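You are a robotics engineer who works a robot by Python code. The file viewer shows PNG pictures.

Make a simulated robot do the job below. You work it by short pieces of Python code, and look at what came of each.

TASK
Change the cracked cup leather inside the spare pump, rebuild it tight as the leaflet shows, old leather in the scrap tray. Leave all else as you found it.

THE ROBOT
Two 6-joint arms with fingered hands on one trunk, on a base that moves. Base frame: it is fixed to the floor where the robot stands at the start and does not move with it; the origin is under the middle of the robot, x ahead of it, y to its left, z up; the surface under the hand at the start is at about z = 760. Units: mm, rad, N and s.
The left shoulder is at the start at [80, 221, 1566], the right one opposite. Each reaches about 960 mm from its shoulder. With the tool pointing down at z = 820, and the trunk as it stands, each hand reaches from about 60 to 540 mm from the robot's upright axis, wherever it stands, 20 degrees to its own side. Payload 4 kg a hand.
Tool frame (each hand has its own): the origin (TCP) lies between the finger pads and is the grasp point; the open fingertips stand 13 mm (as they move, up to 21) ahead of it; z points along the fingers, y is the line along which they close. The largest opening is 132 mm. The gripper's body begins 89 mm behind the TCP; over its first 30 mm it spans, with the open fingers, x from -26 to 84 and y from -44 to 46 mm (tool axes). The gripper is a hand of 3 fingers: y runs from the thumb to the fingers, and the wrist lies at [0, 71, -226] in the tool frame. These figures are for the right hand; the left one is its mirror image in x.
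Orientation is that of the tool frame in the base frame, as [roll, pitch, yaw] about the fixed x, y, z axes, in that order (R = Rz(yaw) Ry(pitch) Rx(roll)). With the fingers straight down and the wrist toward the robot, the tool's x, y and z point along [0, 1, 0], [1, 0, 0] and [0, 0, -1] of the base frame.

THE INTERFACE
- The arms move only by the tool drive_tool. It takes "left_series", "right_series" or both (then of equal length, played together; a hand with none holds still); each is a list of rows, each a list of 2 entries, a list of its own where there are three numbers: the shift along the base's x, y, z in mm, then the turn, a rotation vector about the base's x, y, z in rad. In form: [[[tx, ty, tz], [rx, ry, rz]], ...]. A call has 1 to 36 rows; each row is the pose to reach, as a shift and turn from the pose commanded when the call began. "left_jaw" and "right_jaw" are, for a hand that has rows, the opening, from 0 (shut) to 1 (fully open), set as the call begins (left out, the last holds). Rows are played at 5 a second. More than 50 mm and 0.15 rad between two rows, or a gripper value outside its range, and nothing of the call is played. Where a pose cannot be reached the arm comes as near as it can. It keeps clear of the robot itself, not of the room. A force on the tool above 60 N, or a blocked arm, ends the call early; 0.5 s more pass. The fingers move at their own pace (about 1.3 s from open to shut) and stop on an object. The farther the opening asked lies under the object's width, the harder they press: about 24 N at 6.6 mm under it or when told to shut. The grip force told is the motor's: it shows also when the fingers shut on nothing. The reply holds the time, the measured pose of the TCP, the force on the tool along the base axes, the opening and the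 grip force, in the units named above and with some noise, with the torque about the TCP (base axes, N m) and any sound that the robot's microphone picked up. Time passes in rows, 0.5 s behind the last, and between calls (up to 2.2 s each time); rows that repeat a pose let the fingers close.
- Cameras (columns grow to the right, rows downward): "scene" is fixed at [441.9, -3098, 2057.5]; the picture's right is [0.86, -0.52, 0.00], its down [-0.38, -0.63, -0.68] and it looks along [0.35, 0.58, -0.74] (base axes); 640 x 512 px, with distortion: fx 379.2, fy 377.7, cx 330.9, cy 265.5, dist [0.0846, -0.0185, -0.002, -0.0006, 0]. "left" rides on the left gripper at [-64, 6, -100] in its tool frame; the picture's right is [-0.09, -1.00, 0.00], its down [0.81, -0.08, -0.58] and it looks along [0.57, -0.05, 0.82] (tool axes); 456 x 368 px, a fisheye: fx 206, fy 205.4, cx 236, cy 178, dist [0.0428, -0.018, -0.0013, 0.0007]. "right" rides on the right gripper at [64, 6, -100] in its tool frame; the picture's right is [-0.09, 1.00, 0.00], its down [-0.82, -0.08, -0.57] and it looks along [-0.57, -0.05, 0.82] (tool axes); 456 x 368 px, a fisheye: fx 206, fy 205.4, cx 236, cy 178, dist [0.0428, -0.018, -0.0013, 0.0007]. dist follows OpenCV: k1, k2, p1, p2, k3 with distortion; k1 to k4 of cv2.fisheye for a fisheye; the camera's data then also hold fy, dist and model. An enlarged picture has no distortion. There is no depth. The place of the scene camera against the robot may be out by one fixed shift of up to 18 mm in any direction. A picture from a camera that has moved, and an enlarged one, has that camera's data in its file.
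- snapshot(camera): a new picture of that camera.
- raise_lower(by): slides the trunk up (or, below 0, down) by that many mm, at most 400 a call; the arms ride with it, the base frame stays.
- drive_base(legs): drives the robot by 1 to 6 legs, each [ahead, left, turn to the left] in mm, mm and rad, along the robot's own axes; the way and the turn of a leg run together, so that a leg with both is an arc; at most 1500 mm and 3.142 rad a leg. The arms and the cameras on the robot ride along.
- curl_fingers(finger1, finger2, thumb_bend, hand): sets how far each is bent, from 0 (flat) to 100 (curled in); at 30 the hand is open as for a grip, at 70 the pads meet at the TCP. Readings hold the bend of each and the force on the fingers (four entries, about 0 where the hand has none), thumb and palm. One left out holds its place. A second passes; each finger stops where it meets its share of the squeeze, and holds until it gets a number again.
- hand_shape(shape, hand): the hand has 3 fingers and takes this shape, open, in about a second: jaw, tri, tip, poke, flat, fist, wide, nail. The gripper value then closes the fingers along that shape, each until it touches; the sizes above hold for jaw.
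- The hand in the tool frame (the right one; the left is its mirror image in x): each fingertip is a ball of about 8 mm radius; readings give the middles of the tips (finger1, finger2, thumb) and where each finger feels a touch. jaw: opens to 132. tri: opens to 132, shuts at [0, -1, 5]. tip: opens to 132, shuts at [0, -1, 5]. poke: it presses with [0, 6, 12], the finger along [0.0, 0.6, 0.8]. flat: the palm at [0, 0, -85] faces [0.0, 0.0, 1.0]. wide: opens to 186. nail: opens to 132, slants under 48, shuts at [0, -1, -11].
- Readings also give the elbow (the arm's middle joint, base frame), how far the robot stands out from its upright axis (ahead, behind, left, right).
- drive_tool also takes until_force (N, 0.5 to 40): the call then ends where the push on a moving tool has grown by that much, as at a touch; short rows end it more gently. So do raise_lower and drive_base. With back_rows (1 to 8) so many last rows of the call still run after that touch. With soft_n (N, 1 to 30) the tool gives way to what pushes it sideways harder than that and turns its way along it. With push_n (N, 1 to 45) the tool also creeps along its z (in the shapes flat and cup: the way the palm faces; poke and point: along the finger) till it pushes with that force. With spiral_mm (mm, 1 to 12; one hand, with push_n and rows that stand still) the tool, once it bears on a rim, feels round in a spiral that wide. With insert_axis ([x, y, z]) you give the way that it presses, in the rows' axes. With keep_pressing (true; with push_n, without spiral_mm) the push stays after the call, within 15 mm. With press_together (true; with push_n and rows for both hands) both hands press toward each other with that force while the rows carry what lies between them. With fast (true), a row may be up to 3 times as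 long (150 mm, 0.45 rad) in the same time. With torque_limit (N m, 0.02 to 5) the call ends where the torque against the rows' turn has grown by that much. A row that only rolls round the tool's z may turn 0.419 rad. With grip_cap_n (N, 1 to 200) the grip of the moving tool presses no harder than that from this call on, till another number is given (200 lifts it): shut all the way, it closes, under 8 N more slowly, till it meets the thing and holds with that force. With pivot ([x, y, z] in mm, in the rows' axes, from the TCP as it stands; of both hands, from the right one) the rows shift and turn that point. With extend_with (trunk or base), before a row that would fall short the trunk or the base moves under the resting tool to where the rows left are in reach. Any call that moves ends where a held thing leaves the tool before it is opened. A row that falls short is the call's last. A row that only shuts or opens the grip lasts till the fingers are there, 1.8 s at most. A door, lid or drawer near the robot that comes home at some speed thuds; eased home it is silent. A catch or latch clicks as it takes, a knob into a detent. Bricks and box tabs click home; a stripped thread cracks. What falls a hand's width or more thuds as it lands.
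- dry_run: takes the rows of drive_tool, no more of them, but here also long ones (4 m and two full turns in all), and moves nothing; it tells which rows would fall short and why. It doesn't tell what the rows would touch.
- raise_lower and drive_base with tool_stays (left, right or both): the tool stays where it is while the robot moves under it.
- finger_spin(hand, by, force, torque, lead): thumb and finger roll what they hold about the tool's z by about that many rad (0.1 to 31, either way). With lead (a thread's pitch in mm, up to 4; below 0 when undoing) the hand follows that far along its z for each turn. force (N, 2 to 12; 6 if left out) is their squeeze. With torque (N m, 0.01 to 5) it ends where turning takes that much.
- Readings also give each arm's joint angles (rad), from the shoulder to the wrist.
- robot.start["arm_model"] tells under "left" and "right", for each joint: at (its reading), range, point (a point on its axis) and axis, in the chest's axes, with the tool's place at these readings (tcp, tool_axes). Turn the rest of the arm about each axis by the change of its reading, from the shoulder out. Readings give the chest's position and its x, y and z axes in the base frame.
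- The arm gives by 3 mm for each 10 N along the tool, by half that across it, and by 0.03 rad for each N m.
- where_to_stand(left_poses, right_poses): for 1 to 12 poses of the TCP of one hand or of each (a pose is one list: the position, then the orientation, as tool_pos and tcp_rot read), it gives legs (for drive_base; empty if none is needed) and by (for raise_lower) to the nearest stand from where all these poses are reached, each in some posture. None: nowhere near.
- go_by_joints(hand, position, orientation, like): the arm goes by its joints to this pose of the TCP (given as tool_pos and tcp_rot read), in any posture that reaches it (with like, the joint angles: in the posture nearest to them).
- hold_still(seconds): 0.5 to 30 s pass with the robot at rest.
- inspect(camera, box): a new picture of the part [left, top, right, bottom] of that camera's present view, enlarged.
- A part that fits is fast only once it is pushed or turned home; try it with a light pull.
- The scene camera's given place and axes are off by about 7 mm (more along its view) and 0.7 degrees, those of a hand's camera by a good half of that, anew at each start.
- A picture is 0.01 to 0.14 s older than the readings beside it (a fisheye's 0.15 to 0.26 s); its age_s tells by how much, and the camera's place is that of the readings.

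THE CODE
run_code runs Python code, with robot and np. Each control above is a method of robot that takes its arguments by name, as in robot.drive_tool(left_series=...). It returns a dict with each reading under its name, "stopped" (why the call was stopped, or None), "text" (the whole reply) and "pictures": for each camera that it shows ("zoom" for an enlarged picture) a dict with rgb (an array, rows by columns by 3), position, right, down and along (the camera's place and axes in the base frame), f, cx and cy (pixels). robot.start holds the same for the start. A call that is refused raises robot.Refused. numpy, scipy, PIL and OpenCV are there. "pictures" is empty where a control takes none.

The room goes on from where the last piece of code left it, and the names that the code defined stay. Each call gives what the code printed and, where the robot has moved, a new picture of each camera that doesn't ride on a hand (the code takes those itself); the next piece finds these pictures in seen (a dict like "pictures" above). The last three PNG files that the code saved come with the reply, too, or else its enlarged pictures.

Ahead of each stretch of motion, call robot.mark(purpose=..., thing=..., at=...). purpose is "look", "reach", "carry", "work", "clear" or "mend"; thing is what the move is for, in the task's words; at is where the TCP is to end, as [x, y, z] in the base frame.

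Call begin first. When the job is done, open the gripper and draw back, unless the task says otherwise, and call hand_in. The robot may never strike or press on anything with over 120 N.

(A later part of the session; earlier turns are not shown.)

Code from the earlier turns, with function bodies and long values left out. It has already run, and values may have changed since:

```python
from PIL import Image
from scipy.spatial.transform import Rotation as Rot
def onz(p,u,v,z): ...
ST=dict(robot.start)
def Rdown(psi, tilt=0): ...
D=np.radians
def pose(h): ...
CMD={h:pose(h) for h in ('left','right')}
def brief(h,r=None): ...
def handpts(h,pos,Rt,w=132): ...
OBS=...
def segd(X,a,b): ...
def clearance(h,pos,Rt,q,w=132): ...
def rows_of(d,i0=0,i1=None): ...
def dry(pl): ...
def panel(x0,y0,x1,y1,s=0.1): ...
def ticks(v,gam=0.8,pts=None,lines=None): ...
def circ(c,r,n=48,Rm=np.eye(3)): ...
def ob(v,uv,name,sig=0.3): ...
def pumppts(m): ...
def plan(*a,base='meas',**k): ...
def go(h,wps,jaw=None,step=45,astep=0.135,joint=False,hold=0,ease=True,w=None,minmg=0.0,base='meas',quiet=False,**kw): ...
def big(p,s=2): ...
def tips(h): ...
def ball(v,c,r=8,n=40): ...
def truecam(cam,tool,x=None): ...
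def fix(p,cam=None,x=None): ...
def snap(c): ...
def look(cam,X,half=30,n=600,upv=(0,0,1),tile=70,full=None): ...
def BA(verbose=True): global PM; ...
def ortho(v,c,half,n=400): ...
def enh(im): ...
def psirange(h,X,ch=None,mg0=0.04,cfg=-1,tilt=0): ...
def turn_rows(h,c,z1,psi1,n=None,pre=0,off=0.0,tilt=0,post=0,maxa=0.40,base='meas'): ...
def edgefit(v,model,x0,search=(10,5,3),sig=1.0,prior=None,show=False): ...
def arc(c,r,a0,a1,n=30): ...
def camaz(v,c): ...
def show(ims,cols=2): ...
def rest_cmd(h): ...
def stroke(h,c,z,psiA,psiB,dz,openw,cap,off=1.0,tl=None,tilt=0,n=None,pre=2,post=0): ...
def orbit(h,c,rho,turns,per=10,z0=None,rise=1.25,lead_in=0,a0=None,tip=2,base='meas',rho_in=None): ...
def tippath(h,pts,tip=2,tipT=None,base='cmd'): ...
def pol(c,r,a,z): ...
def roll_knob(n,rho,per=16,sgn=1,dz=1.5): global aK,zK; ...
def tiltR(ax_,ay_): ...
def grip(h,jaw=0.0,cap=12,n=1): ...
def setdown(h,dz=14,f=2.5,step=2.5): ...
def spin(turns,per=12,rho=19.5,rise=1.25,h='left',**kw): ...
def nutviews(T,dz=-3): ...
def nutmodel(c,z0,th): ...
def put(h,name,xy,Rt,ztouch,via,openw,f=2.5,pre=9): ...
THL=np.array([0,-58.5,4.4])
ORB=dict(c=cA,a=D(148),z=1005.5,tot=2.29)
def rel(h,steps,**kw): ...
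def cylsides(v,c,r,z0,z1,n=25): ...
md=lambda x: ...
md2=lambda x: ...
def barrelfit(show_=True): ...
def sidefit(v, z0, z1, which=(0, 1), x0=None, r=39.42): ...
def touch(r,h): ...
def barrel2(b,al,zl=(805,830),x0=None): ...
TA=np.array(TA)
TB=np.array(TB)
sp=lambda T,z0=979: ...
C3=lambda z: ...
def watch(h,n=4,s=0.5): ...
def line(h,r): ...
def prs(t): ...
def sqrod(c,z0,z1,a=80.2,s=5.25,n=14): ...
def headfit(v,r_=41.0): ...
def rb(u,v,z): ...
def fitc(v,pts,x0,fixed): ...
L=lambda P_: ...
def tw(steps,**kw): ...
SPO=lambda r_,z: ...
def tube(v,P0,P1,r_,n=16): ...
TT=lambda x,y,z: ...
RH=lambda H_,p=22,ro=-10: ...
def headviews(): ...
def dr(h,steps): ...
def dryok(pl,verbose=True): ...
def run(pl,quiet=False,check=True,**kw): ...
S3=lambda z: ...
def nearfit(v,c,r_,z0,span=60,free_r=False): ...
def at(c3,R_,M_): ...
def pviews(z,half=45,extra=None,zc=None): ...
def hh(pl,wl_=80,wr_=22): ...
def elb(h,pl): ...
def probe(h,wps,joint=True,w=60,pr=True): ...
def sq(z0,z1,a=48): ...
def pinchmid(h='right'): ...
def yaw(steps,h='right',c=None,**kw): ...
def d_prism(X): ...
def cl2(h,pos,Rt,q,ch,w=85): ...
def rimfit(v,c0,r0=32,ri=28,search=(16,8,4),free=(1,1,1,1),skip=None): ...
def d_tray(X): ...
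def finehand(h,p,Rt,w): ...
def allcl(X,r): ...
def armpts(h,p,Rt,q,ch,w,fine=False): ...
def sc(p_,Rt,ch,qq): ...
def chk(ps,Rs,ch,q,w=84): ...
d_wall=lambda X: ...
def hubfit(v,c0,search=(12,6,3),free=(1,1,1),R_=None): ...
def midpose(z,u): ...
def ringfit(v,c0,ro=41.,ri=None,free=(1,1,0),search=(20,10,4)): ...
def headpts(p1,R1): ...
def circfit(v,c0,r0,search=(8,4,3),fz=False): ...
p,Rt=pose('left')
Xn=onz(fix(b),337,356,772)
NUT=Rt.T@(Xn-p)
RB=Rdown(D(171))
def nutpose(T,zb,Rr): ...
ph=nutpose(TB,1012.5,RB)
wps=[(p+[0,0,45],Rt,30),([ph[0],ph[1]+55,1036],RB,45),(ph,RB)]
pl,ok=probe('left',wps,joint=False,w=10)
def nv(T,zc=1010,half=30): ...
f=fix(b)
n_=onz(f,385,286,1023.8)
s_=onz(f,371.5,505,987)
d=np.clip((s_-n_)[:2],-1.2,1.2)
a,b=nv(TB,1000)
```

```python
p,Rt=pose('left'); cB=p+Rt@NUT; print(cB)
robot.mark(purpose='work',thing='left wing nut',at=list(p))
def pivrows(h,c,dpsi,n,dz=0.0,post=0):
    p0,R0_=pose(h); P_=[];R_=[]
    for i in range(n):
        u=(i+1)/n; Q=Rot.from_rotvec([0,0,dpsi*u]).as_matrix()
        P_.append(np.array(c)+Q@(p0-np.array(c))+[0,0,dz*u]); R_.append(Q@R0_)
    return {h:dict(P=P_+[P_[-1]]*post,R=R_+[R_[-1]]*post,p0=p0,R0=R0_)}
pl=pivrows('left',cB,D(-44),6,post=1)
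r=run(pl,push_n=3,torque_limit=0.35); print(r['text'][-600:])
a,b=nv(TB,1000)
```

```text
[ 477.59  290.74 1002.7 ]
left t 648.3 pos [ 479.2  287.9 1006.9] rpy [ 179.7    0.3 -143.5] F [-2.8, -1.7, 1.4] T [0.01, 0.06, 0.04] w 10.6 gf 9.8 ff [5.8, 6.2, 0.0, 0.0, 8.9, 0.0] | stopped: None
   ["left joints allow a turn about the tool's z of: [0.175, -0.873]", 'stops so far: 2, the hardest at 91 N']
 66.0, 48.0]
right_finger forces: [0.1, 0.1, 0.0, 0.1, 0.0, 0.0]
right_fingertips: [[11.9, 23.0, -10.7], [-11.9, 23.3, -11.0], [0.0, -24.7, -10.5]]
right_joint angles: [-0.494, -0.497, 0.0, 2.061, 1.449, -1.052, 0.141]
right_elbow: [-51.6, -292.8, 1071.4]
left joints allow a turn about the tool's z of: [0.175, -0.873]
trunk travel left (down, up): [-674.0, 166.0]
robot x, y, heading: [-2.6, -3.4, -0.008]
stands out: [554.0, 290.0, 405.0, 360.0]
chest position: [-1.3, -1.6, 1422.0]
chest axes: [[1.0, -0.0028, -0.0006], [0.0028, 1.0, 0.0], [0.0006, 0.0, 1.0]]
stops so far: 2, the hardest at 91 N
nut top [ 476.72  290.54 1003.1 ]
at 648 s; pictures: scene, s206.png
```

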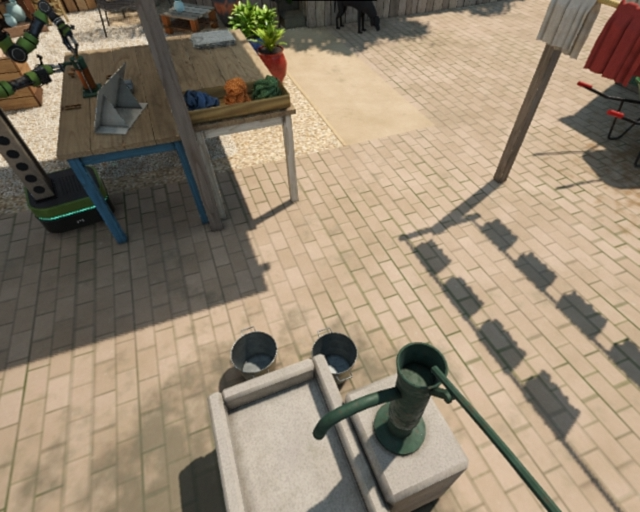

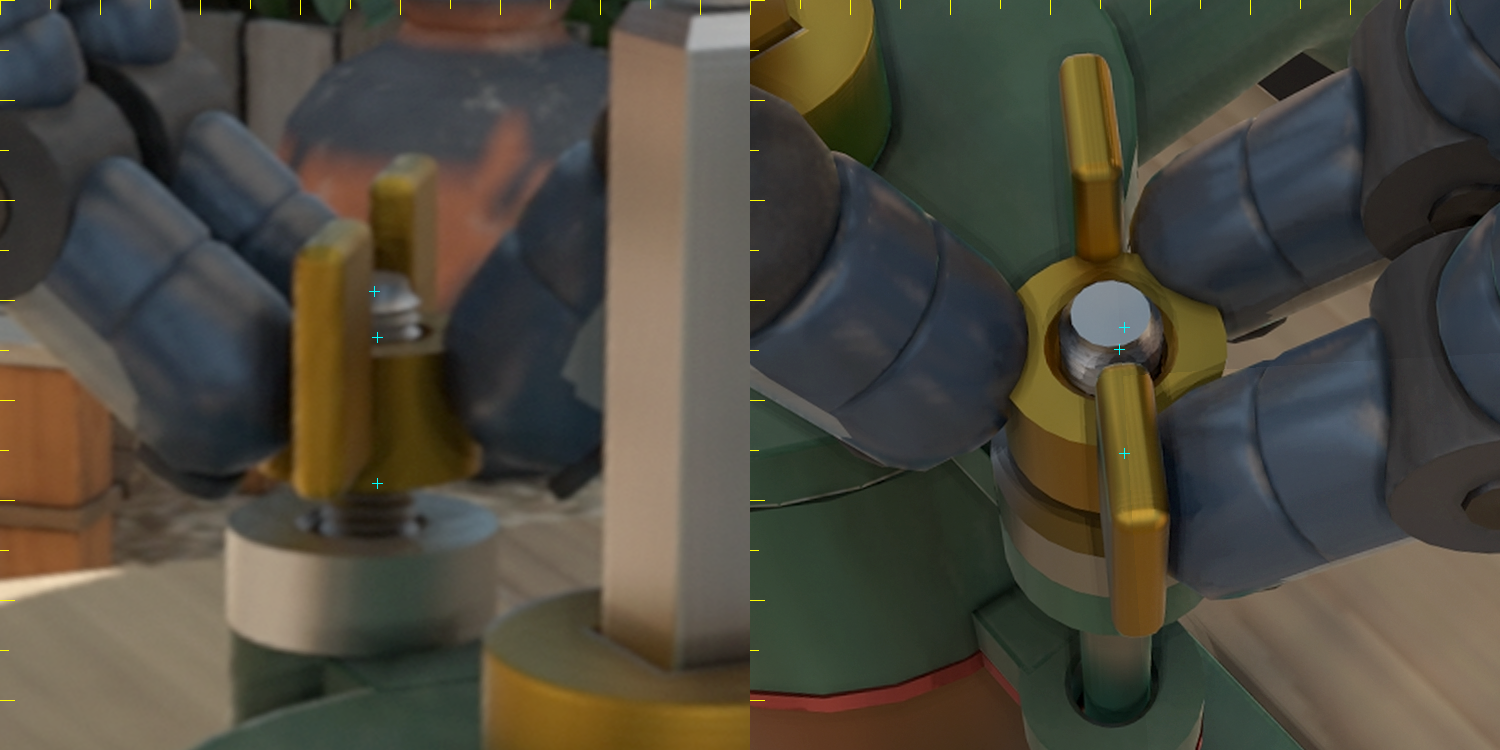

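```python
def to_orbit(c,psi,az,z,rho=20,n=6,h='left'):
    p0,R0_=pose(h); R1_=Rdown(D(psi)); p1=pol(c,rho,D(az),z)-R1_@THL
    us=[0.0,0.12,0.35,0.62,0.87,1.0]; sl=Rot.from_matrix(R1_@R0_.T).as_rotvec()
    # keep the (open) thumb on a straight line
    t0=p0+R0_@THL; t1=p1+R1_@THL; P_=[];R_=[]
    for u in us:
        Rr=Rot.from_rotvec(sl*u).as_matrix()@R0_; P_.append(t0+(t1-t0)*u-Rr@THL); R_.append(Rr)
    return {h:dict(P=P_,R=R_,p0=p0,R0=R0_)}
ORB.update(c=np.array([477.2,290.5,1007.]),a=D(300),z=1005.5,tot=0.0)
pl=to_orbit(ORB['c'],145,300,1005.5); print(np.array(pl['left']['P']).round(1))
r=run(pl,left_jaw=0.76,grip_cap_n=200)
print(tips('left')[2],ST['left_fingertips'][2],CMD['left'][0])
a,b=nutviews(TB)
```

```text
[[ 479.2  287.9 1006.9]
 [ 474.2  290.4 1007.3]
 [ 464.7  295.  1007.9]
 [ 453.9  300.1 1008.7]
 [ 444.2  304.5 1009.5]
 [ 439.3  306.7 1009.9]]
left t 651.2 pos [ 439.3  308.3 1008.8] rpy [-179.6   -0.1 -124.8] F [0.5, 0.5, -0.9] T [0.01, -0.02, 0.02] w 100.6 gf 0.0 ff [0.0, 0.0, 0.1, 0.0, 0.1, 0.0] | stopped: None
   ["left joints allow a turn about the tool's z of: [0.349, -0.698]", 'stops so far: 2, the hardest at 91 N']
[ 487.78  274.97 1004.85] [-0.3, -58.8, 4.4] [ 439.28  306.73 1009.9 ]
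at 651 s; pictures: scene, s207.png
```

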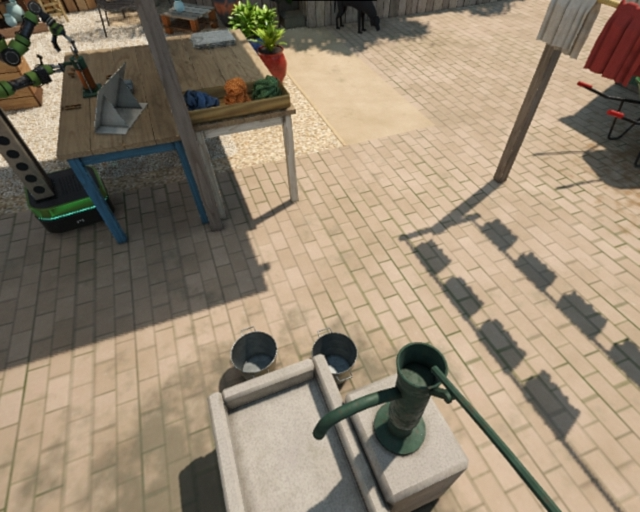

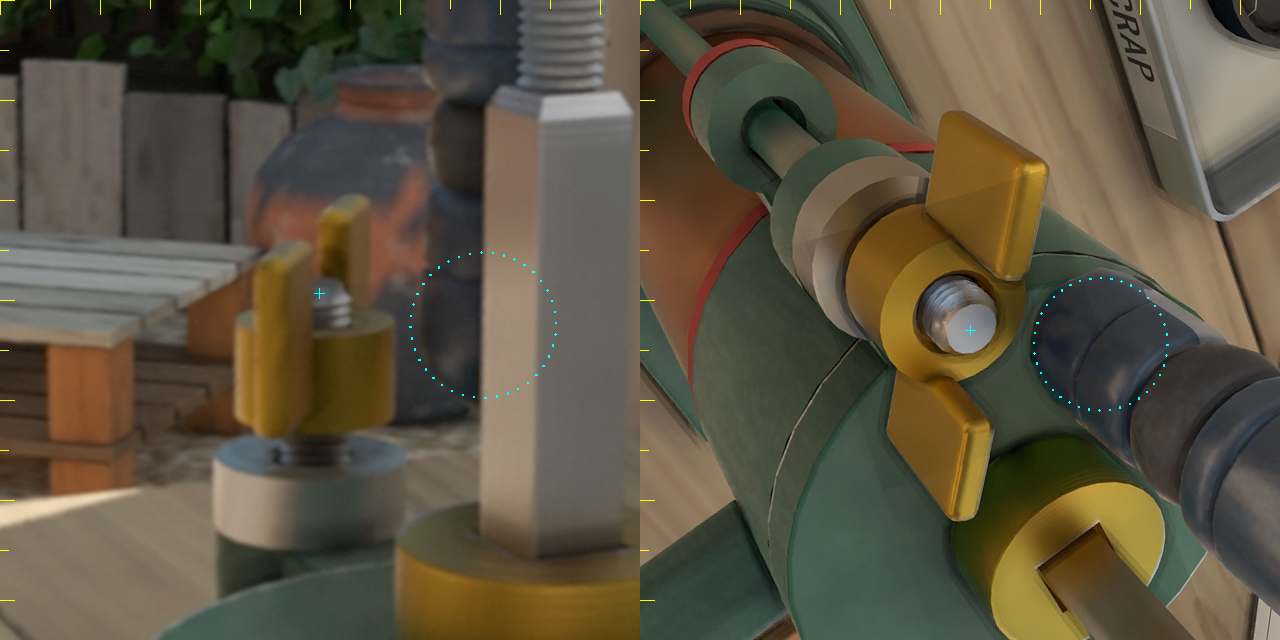

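```python
r=spin(-2.5,rho=19,rise=0.8)
a,b=nutviews(TB)
```

```text
left t 657.7 pos [ 417.5  343.7 1007.3] rpy [-179.6   -0.3 -125. ] F [-1.3, 0.6, -0.6] T [0.01, 0.03, -0.05] w 99.2 gf 0.2 ff [0.1, 0.1, 0.1, 0.0, 1.8, 0.0] | stopped: None
   ["left joints allow a turn about the tool's z of: [0.175, -0.698]", 'stops so far: 2, the hardest at 91 N']
thumb [ 463.46  311.65 1002.27] rho 25.2 az 123 (cmd 120) turns -2.50
at 658 s; pictures: scene, s208.png
```

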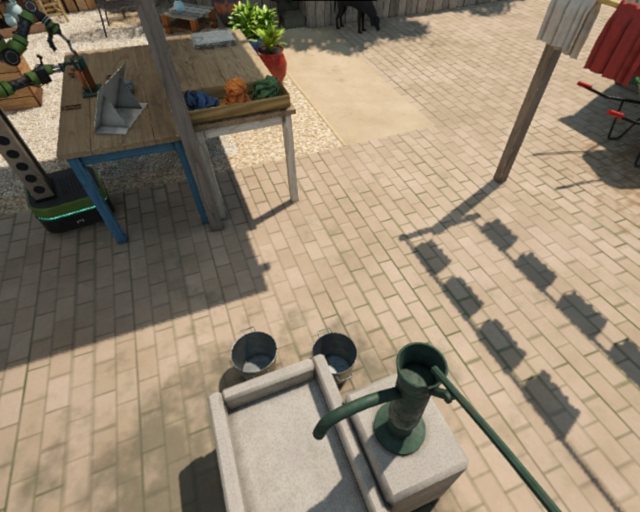

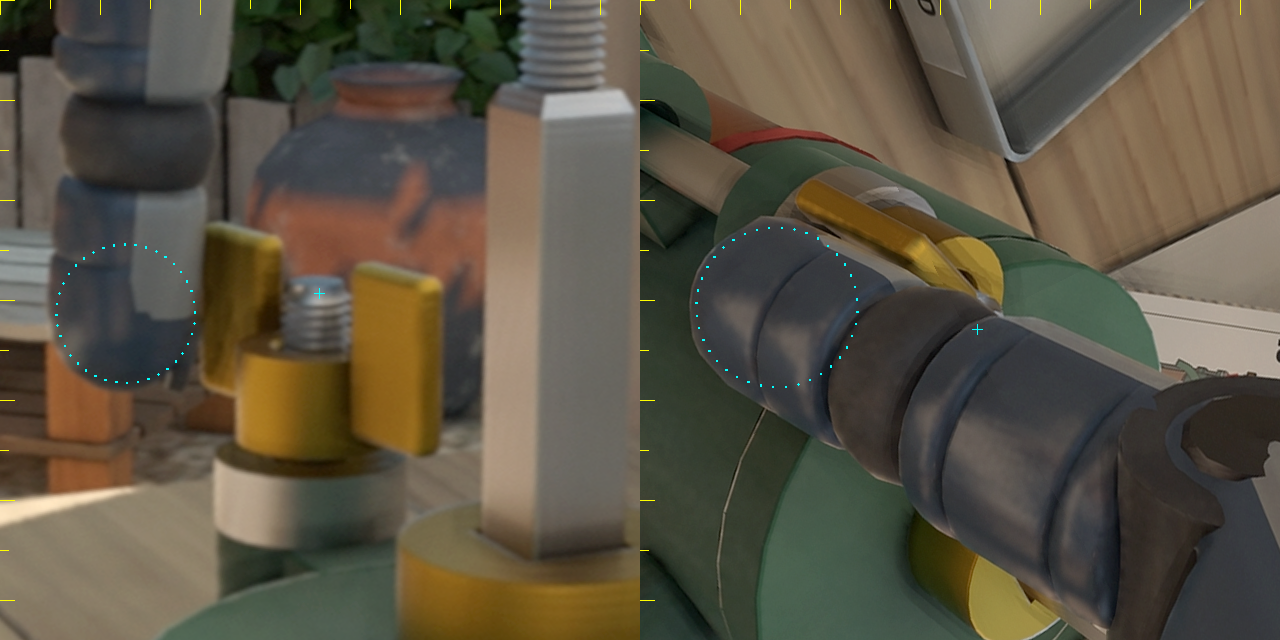

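```python
import os,glob
print(os.getcwd()); fs=sorted(glob.glob('*.png'),key=os.path.getmtime); print(len(fs),fs[:40])
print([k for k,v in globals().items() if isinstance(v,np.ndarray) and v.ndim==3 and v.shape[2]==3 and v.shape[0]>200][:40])
```

```text
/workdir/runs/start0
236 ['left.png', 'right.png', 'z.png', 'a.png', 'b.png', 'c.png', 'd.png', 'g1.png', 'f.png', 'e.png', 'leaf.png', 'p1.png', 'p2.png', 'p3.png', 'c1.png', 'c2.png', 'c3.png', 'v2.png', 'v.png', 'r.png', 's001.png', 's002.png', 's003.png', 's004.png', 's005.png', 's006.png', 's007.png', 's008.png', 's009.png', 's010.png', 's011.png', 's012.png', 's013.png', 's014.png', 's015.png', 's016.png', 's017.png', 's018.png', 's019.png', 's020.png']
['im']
at 658 s; pictures: none, as the robot has not moved
```

```python
im_=Image.open('leaf.png'); print(im_.size); im_.save('leaf_again.png')
```

```text
(1625, 1179)
at 658 s; pictures: leaf_again.png
```

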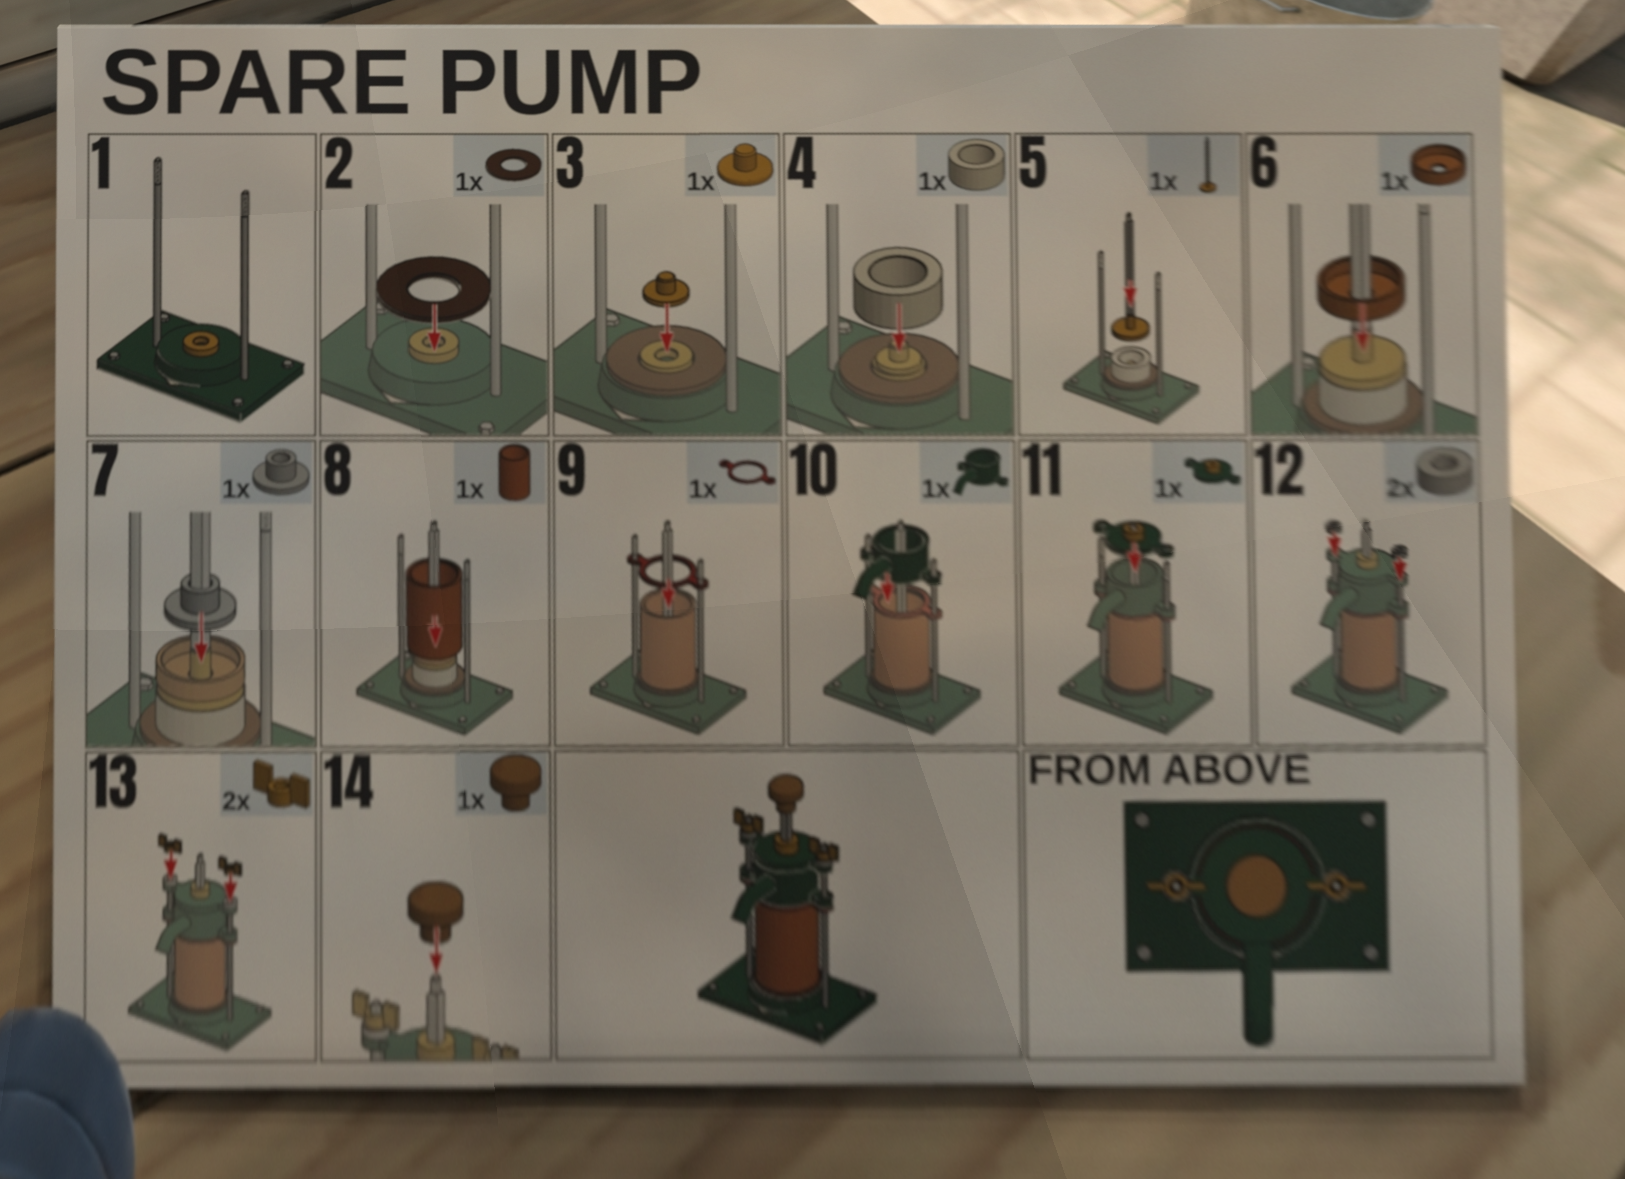

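```python
r=spin(-1.35,rho=19,rise=0.5,until_force=6)
a,b=nutviews(TB)
```

```text
left t 664.7 pos [ 450.1  323.9 1006.6] rpy [-179.7   -0.3 -124.6] F [0.0, 1.7, -0.8] T [0.02, 0.03, 0.08] w 99.1 gf 0.1 ff [0.0, 0.1, 0.0, 0.0, 1.7, 0.1] | stopped: None
   ["left joints allow a turn about the tool's z of: [0.349, -0.698]", 'stops so far: 2, the hardest at 91 N']
thumb [ 499.74  290.16 1002.47] rho 22.5 az -1 (cmd -6) turns -3.85
at 665 s; pictures: scene, s209.png
```

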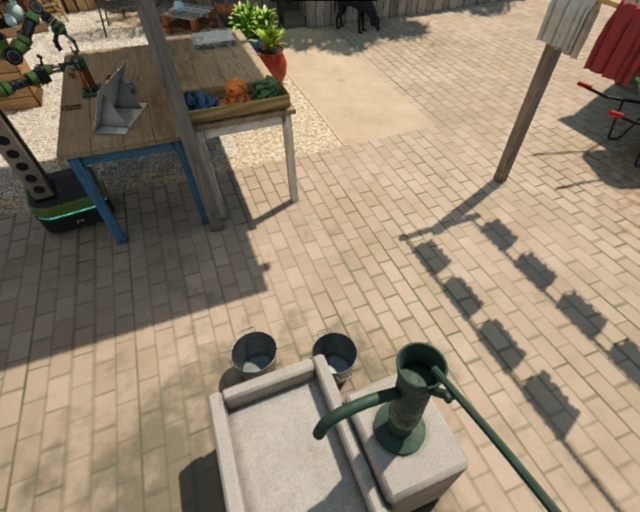

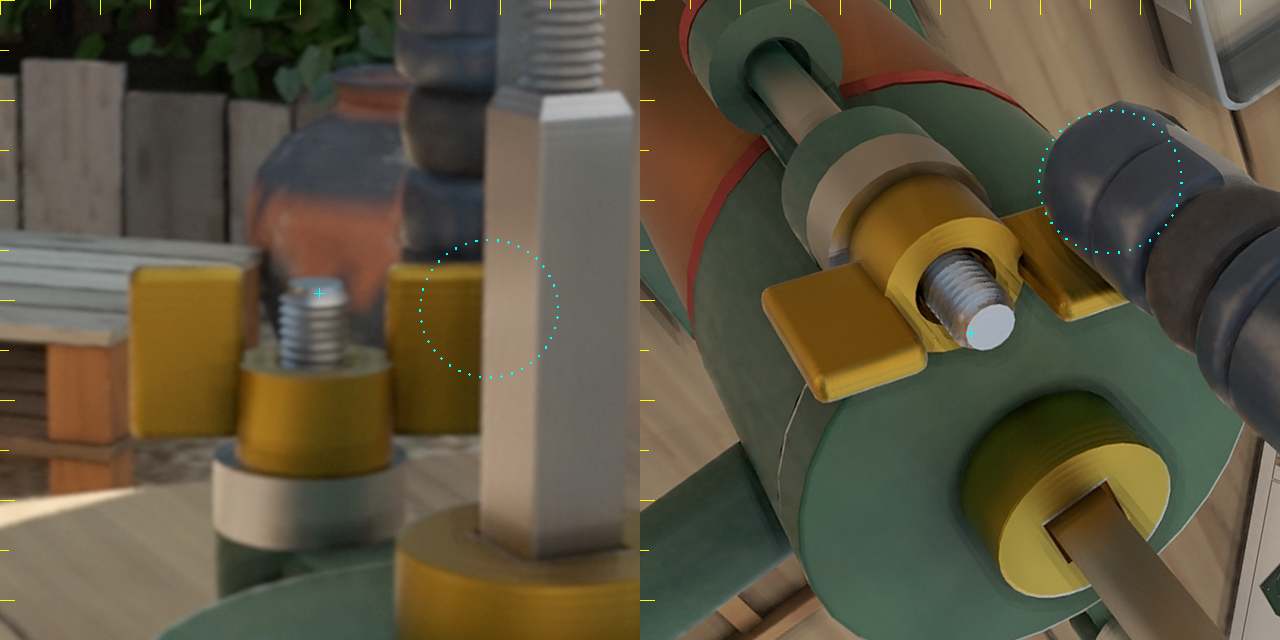

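```python
r=spin(-0.75,per=16,rho=18.5,rise=0.0,until_force=6)
a,b=nutviews(TB)
```

```text
left t 667.6 pos [ 413.7  314.2 1005.7] rpy [-179.4   -0.3 -125.1] F [1.8, -2.9, 0.3] T [-0.02, 0.0, -0.09] w 99.9 gf 0.0 ff [0.0, 0.0, 0.0, 0.1, 2.9, 0.0] | stopped: stopped in row 8 (left hand): the force on the tool changed by as much as was asked; the commanded pose now lies on the row's line, as far along as the tool got
   ["left joints allow a turn about the tool's z of: [0.349, -0.698]", 'stops so far: 2, the hardest at 91 N', "stopped in row 8 (left hand): the force on the tool changed by as much as was asked; the commanded pose now lies on the row's line, as far along as the tool got"]
thumb [ 460.83  281.   1001.21] rho 18.9 az -150 (cmd -6) turns -3.85
at 668 s; pictures: scene, s210.png
```

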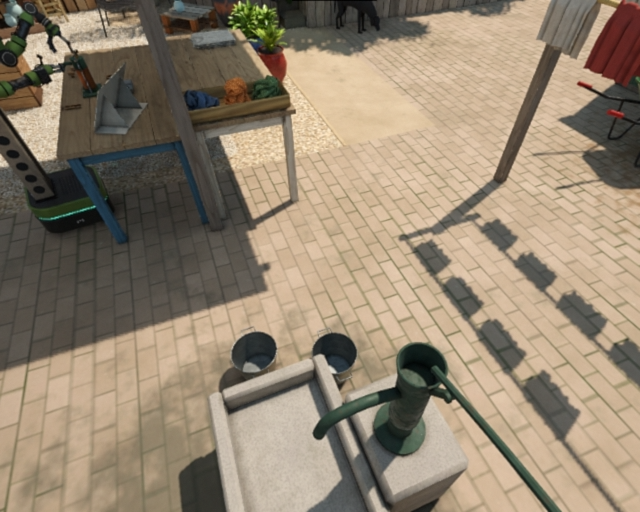

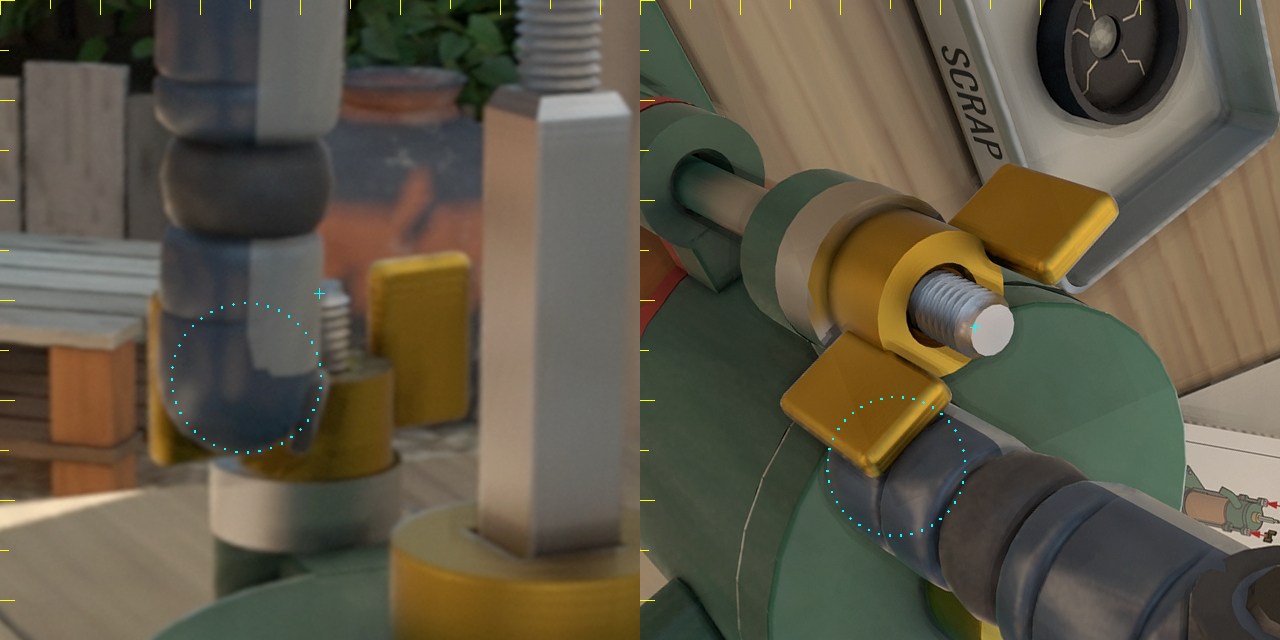

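```python
def thumbaz():
    t=tips('left')[2]; d=(t-ORB['c'])[:2]; return np.degrees(np.arctan2(d[1],d[0])),np.hypot(*d)
def tight(deg,f,step=10,rho=18.5,post=0):
    az,_=thumbaz(); p,Rt=pose('left'); CMD['left']=(p,Rt); t=p+Rt@THL; d=(t-ORB['c'])[:2]; a0=np.arctan2(d[1],d[0])
    n=int(np.ceil(abs(deg)/step)); pts=[pol(ORB['c'],rho,a0+D(deg)*(i+1)/n,t[2]) for i in range(n)]; pts+=[pts[-1]]*post
    r=run(tippath('left',pts,tipT=THL),until_force=f)
    F=np.array(ST['left_contact_force']); t=tips('left')[2]; d=(t-ORB['c'])[:2]
    print('az %.0f -> %.0f rho %.1f'%(az,*thumbaz()),'Mz %.3f'%((d[0]*F[1]-d[1]*F[0])/1000),[l for l in r['text'].split('\n') if 'heard' in l or 'sound' in l]); return r
def wingaz(v,p1,p2,z):
    f=fix(v); d=onz(f,*p1,z)-onz(f,*p2,z); return np.degrees(np.arctan2(d[1],d[0]))
print(wingaz(b,(232,465),(472,207),1008))
r=tight(-100,10)
a,b=nutviews(TB)
```

```text
179.10658003262128
left t 670.2 pos [ 417.7  341.7 1005. ] rpy [-179.4   -0.5 -125.6] F [-6.8, -4.2, 1.3] T [-0.03, -0.02, -0.37] w 98.6 gf 0.1 ff [0.0, 0.1, 0.0, 0.0, 6.8, 0.0] | stopped: None
   ["left joints allow a turn about the tool's z of: [0.175, -0.698]", 'stops so far: 2, the hardest at 91 N']
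az -150 -> 129 rho 25.0 Mz 0.199 []
at 670 s; pictures: scene, s211.png
```

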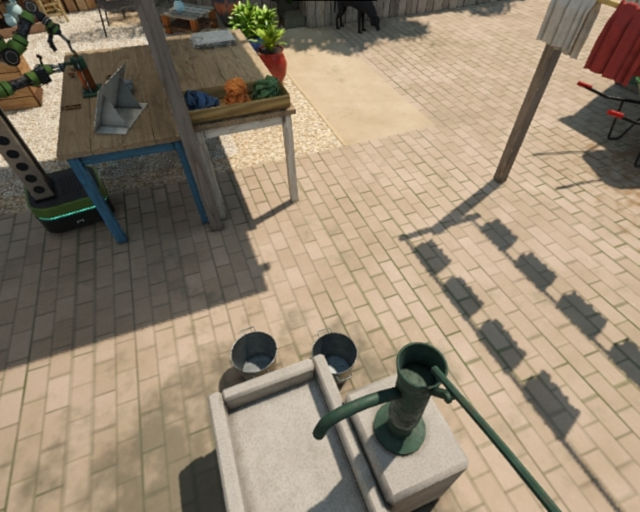

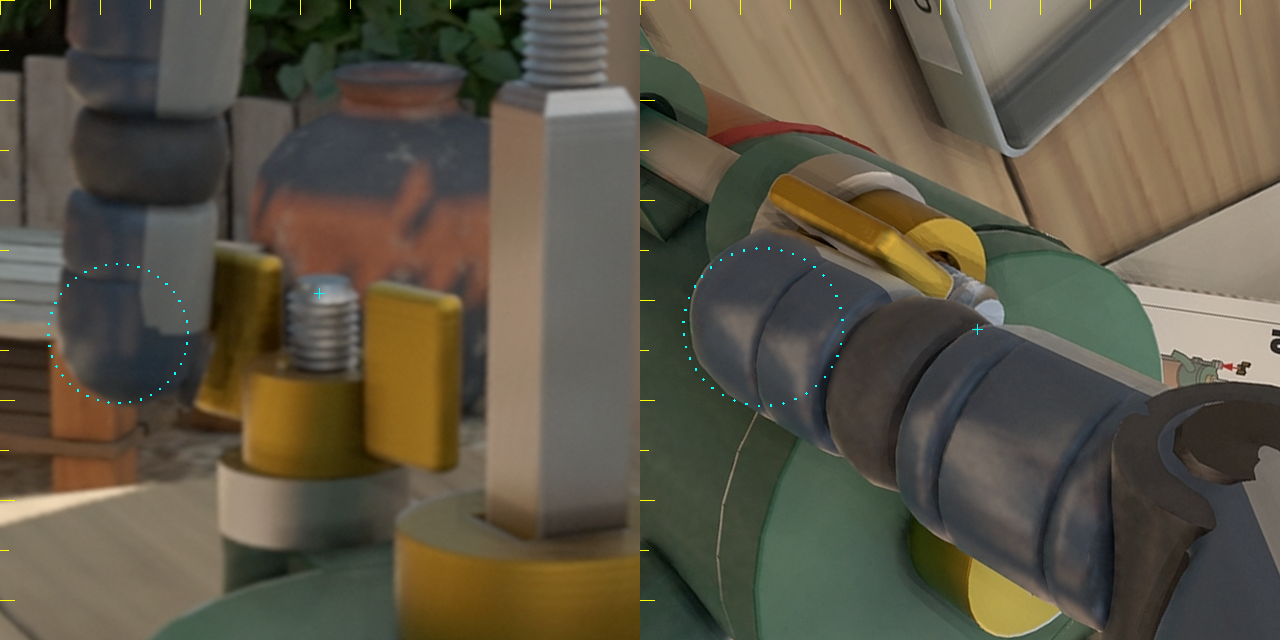

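```python
a=look('right',C3(975),half=90,n=1100)
show([ticks(a,gam=0.65,pts=[TA,TB,[TA[0],TA[1],987]])],1)
```

```text
at 670 s; pictures: s212.png
```

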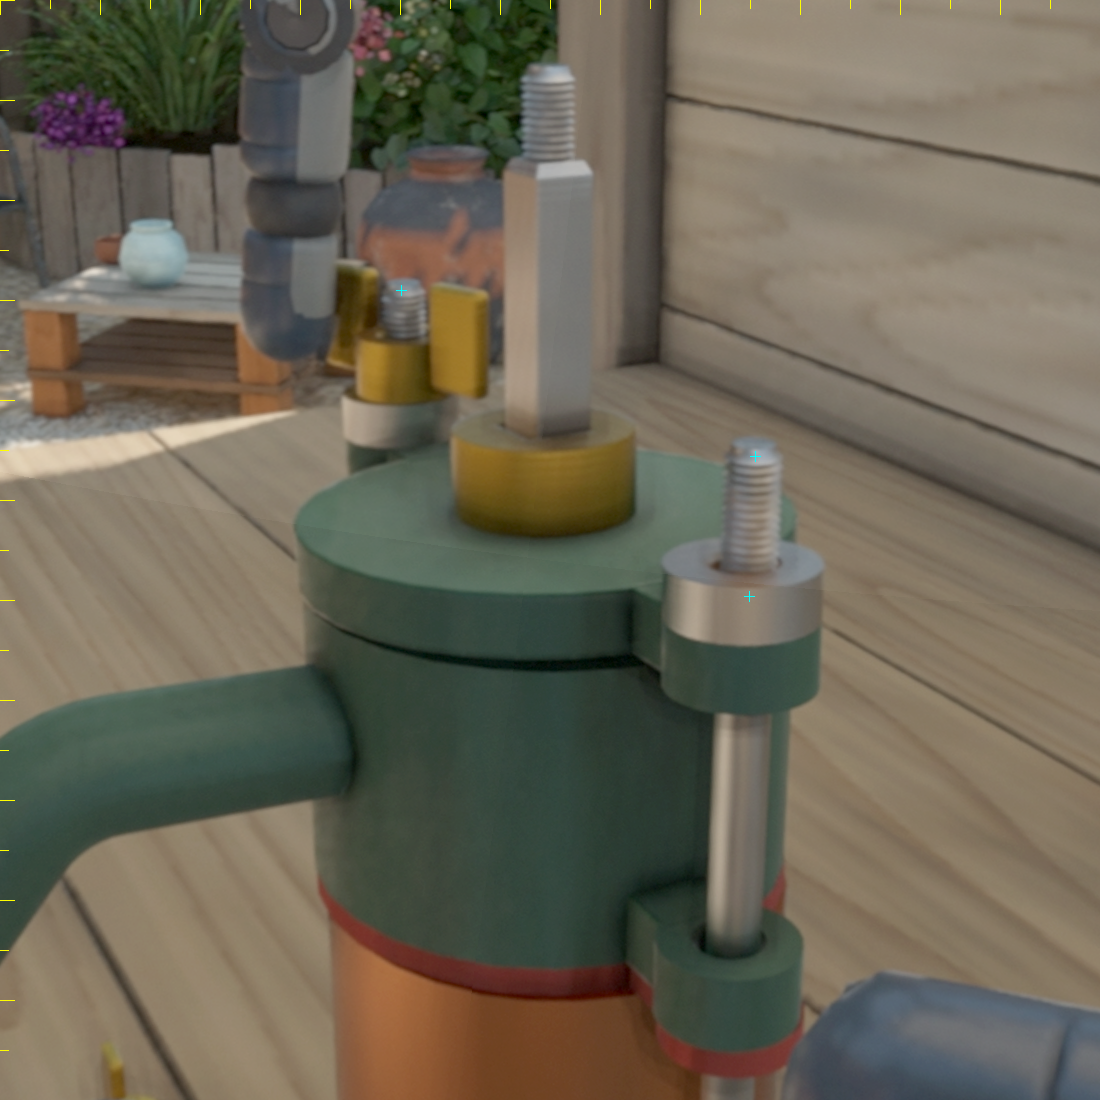

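```python
robot.mark(purpose='mend',thing='left wing nut',at=list(pol(ORB['c'],18,D(344),1001)-pose('left')[1]@THL))
p,Rt=pose('left'); t=p+Rt@THL; CMD['left']=(p,Rt); a0=D(129)
n=9; pts=[pol(ORB['c'],17.5+(2.5 if i==0 else 0),a0+D(217)*u,1001.5) for i,u in enumerate([.14,.3,.46,.6,.7,.8,.88,.95,1.0])]+[pol(ORB['c'],17.5,a0+D(217),1001.5)]
r=run(tippath('left',pts,tipT=THL)); print(thumbaz())
a=look('right',C3(975),half=90,n=900); b=look('left',TB+[0,0,-3],half=36,n=900,upv=-pose('left')[1][:,0])
show([ticks(a,gam=0.65,pts=[TA,TB,[TA[0],TA[1],987]]),ticks(b,pts=[TB])])
```

```text
left t 673.0 pos [ 450.1  322.  1006. ] rpy [-179.5   -0.3 -125. ] F [0.2, -0.2, 1.5] T [0.0, 0.0, 0.02] w 98.4 gf 0.0 ff [0.0, 0.0, 0.1, 0.0, 0.5, 0.0] | stopped: None
   ["left joints allow a turn about the tool's z of: [0.349, -0.698]", 'stops so far: 2, the hardest at 91 N']
(np.float64(-3.6286059120248484), np.float64(19.170904632990855))
at 673 s; pictures: scene, s213.png
```

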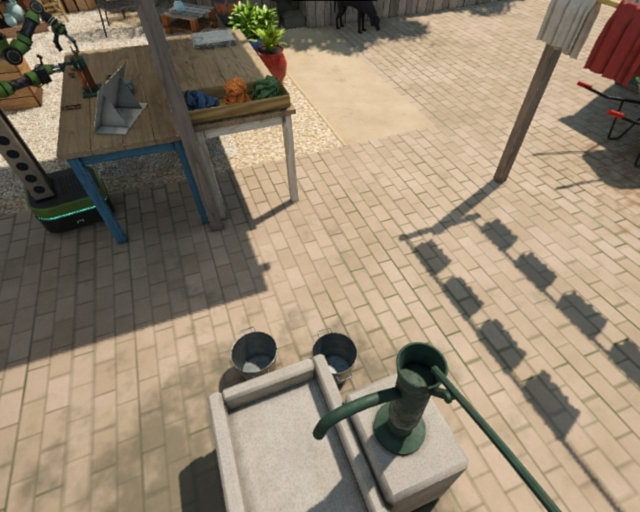

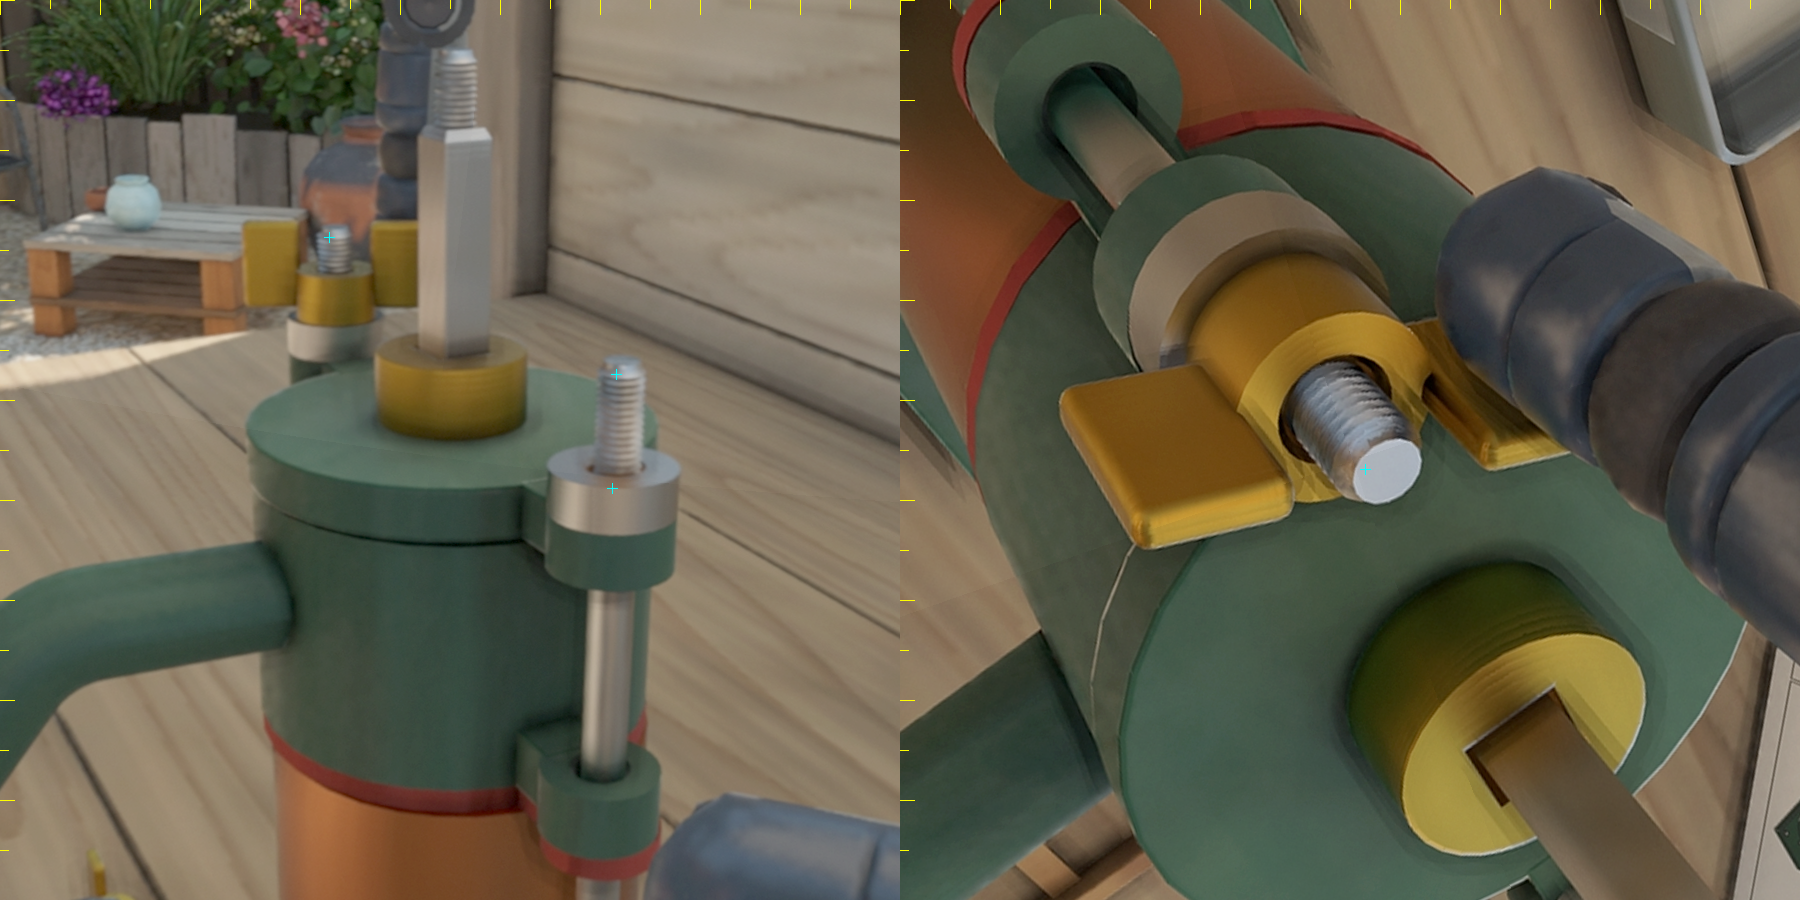

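```python
robot.mark(purpose='mend',thing='left wing nut',at=list(pol(ORB['c'],17,D(170),1001)-pose('left')[1]@THL))
p,Rt=pose('left'); CMD['left']=(p,Rt)
azs=[20,45,70,95,112,126,138,150,160,168,168]
pts=[pol(ORB['c'],17.5 if az<100 else 17,D(az),1001.5) for az in azs]
r=run(tippath('left',pts,tipT=THL)); print(thumbaz())
def capview():
    a=look('right',C3(975),half=90,n=900); b=look('left',ORB['c']+[0,0,-3],half=36,n=900,upv=-pose('left')[1][:,0])
    show([ticks(a,gam=0.65,pts=[TA,TB,[TA[0],TA[1],987]]),ticks(b,pts=[TB,TA])]); return a,b
a,b=capview()
```

```text
left t 675.8 pos [ 411.5  328.9 1005.6] rpy [-179.5   -0.3 -124.4] F [-1.1, 3.7, -0.2] T [0.02, 0.02, 0.22] w 99.1 gf 0.1 ff [0.1, 0.0, 0.0, 0.0, 4.0, 0.0] | stopped: None
   ["left joints allow a turn about the tool's z of: [0.349, -0.698]", 'stops so far: 2, the hardest at 91 N']
(np.float64(162.18752817169917), np.float64(20.106563982005312))
at 676 s; pictures: scene, s214.png
```

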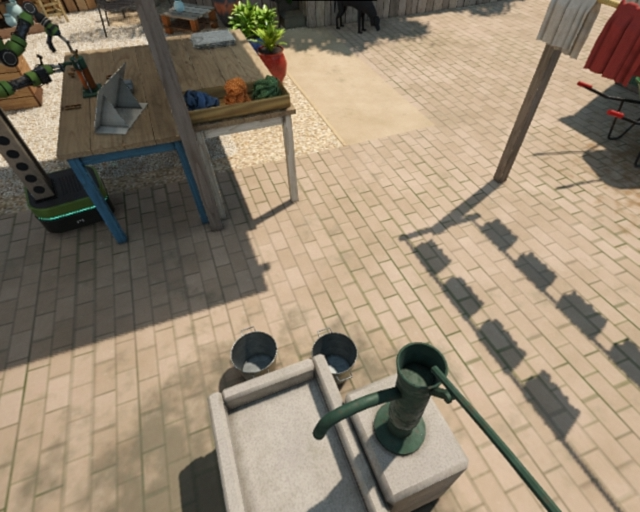

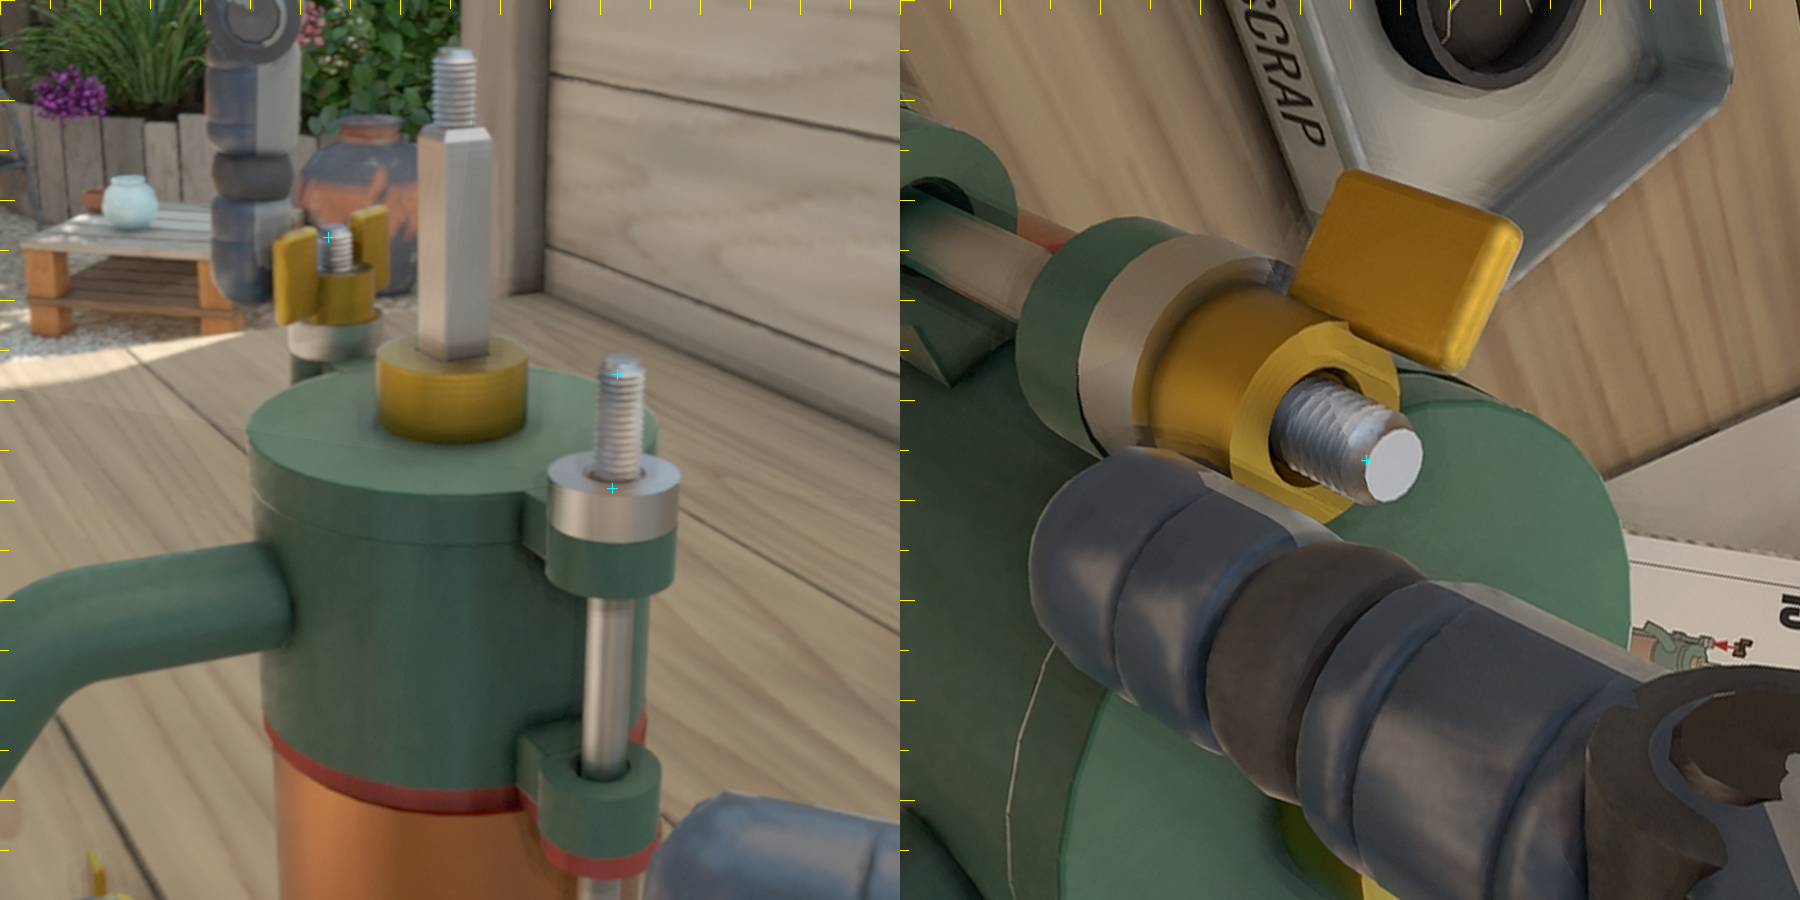

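```python
print(wingaz(b,(1385-900+70,365),(1500-900,228),1008))
OBS['nutB']=(np.array([*TB[:2],990.]),np.array([*TB[:2],1000.]),21)
p,Rt=pose('left')
Rn=Rdown(D(167.5)); pn=np.array([454.2,397.9,774.2])-3.0*Rn[:,1]
robot.mark(purpose='reach',thing='right wing nut',at=list(pn))
wps=[(p+[-8,18,4],Rt,10),([435,385,960],Rdown(D(155)),40),(pn+[0,2,60],Rn,30),(pn+[0,0,2],Rn)]
pl,ok=probe('left',wps,joint=False,w=60); print(np.array(pl['left']['P']).round(0))
```

```text
-147.6809668531719
  ok 8 {'pump': 65, 'rod': 69, 'rodA': 127, 'rodB': 34, 'knob': 89, 'head': 496, 'piston': 321, 'spout': 80, 'nutB': 24, 'table': 2, 'leaflet': 409} 0.16
[[ 406.  349. 1006.]
 [ 424.  371.  977.]
 [ 437.  386.  943.]
 [ 445.  391.  904.]
 [ 452.  396.  864.]
 [ 457.  398.  824.]
 [ 457.  398.  792.]
 [ 457.  397.  776.]]
at 676 s; pictures: scene
```

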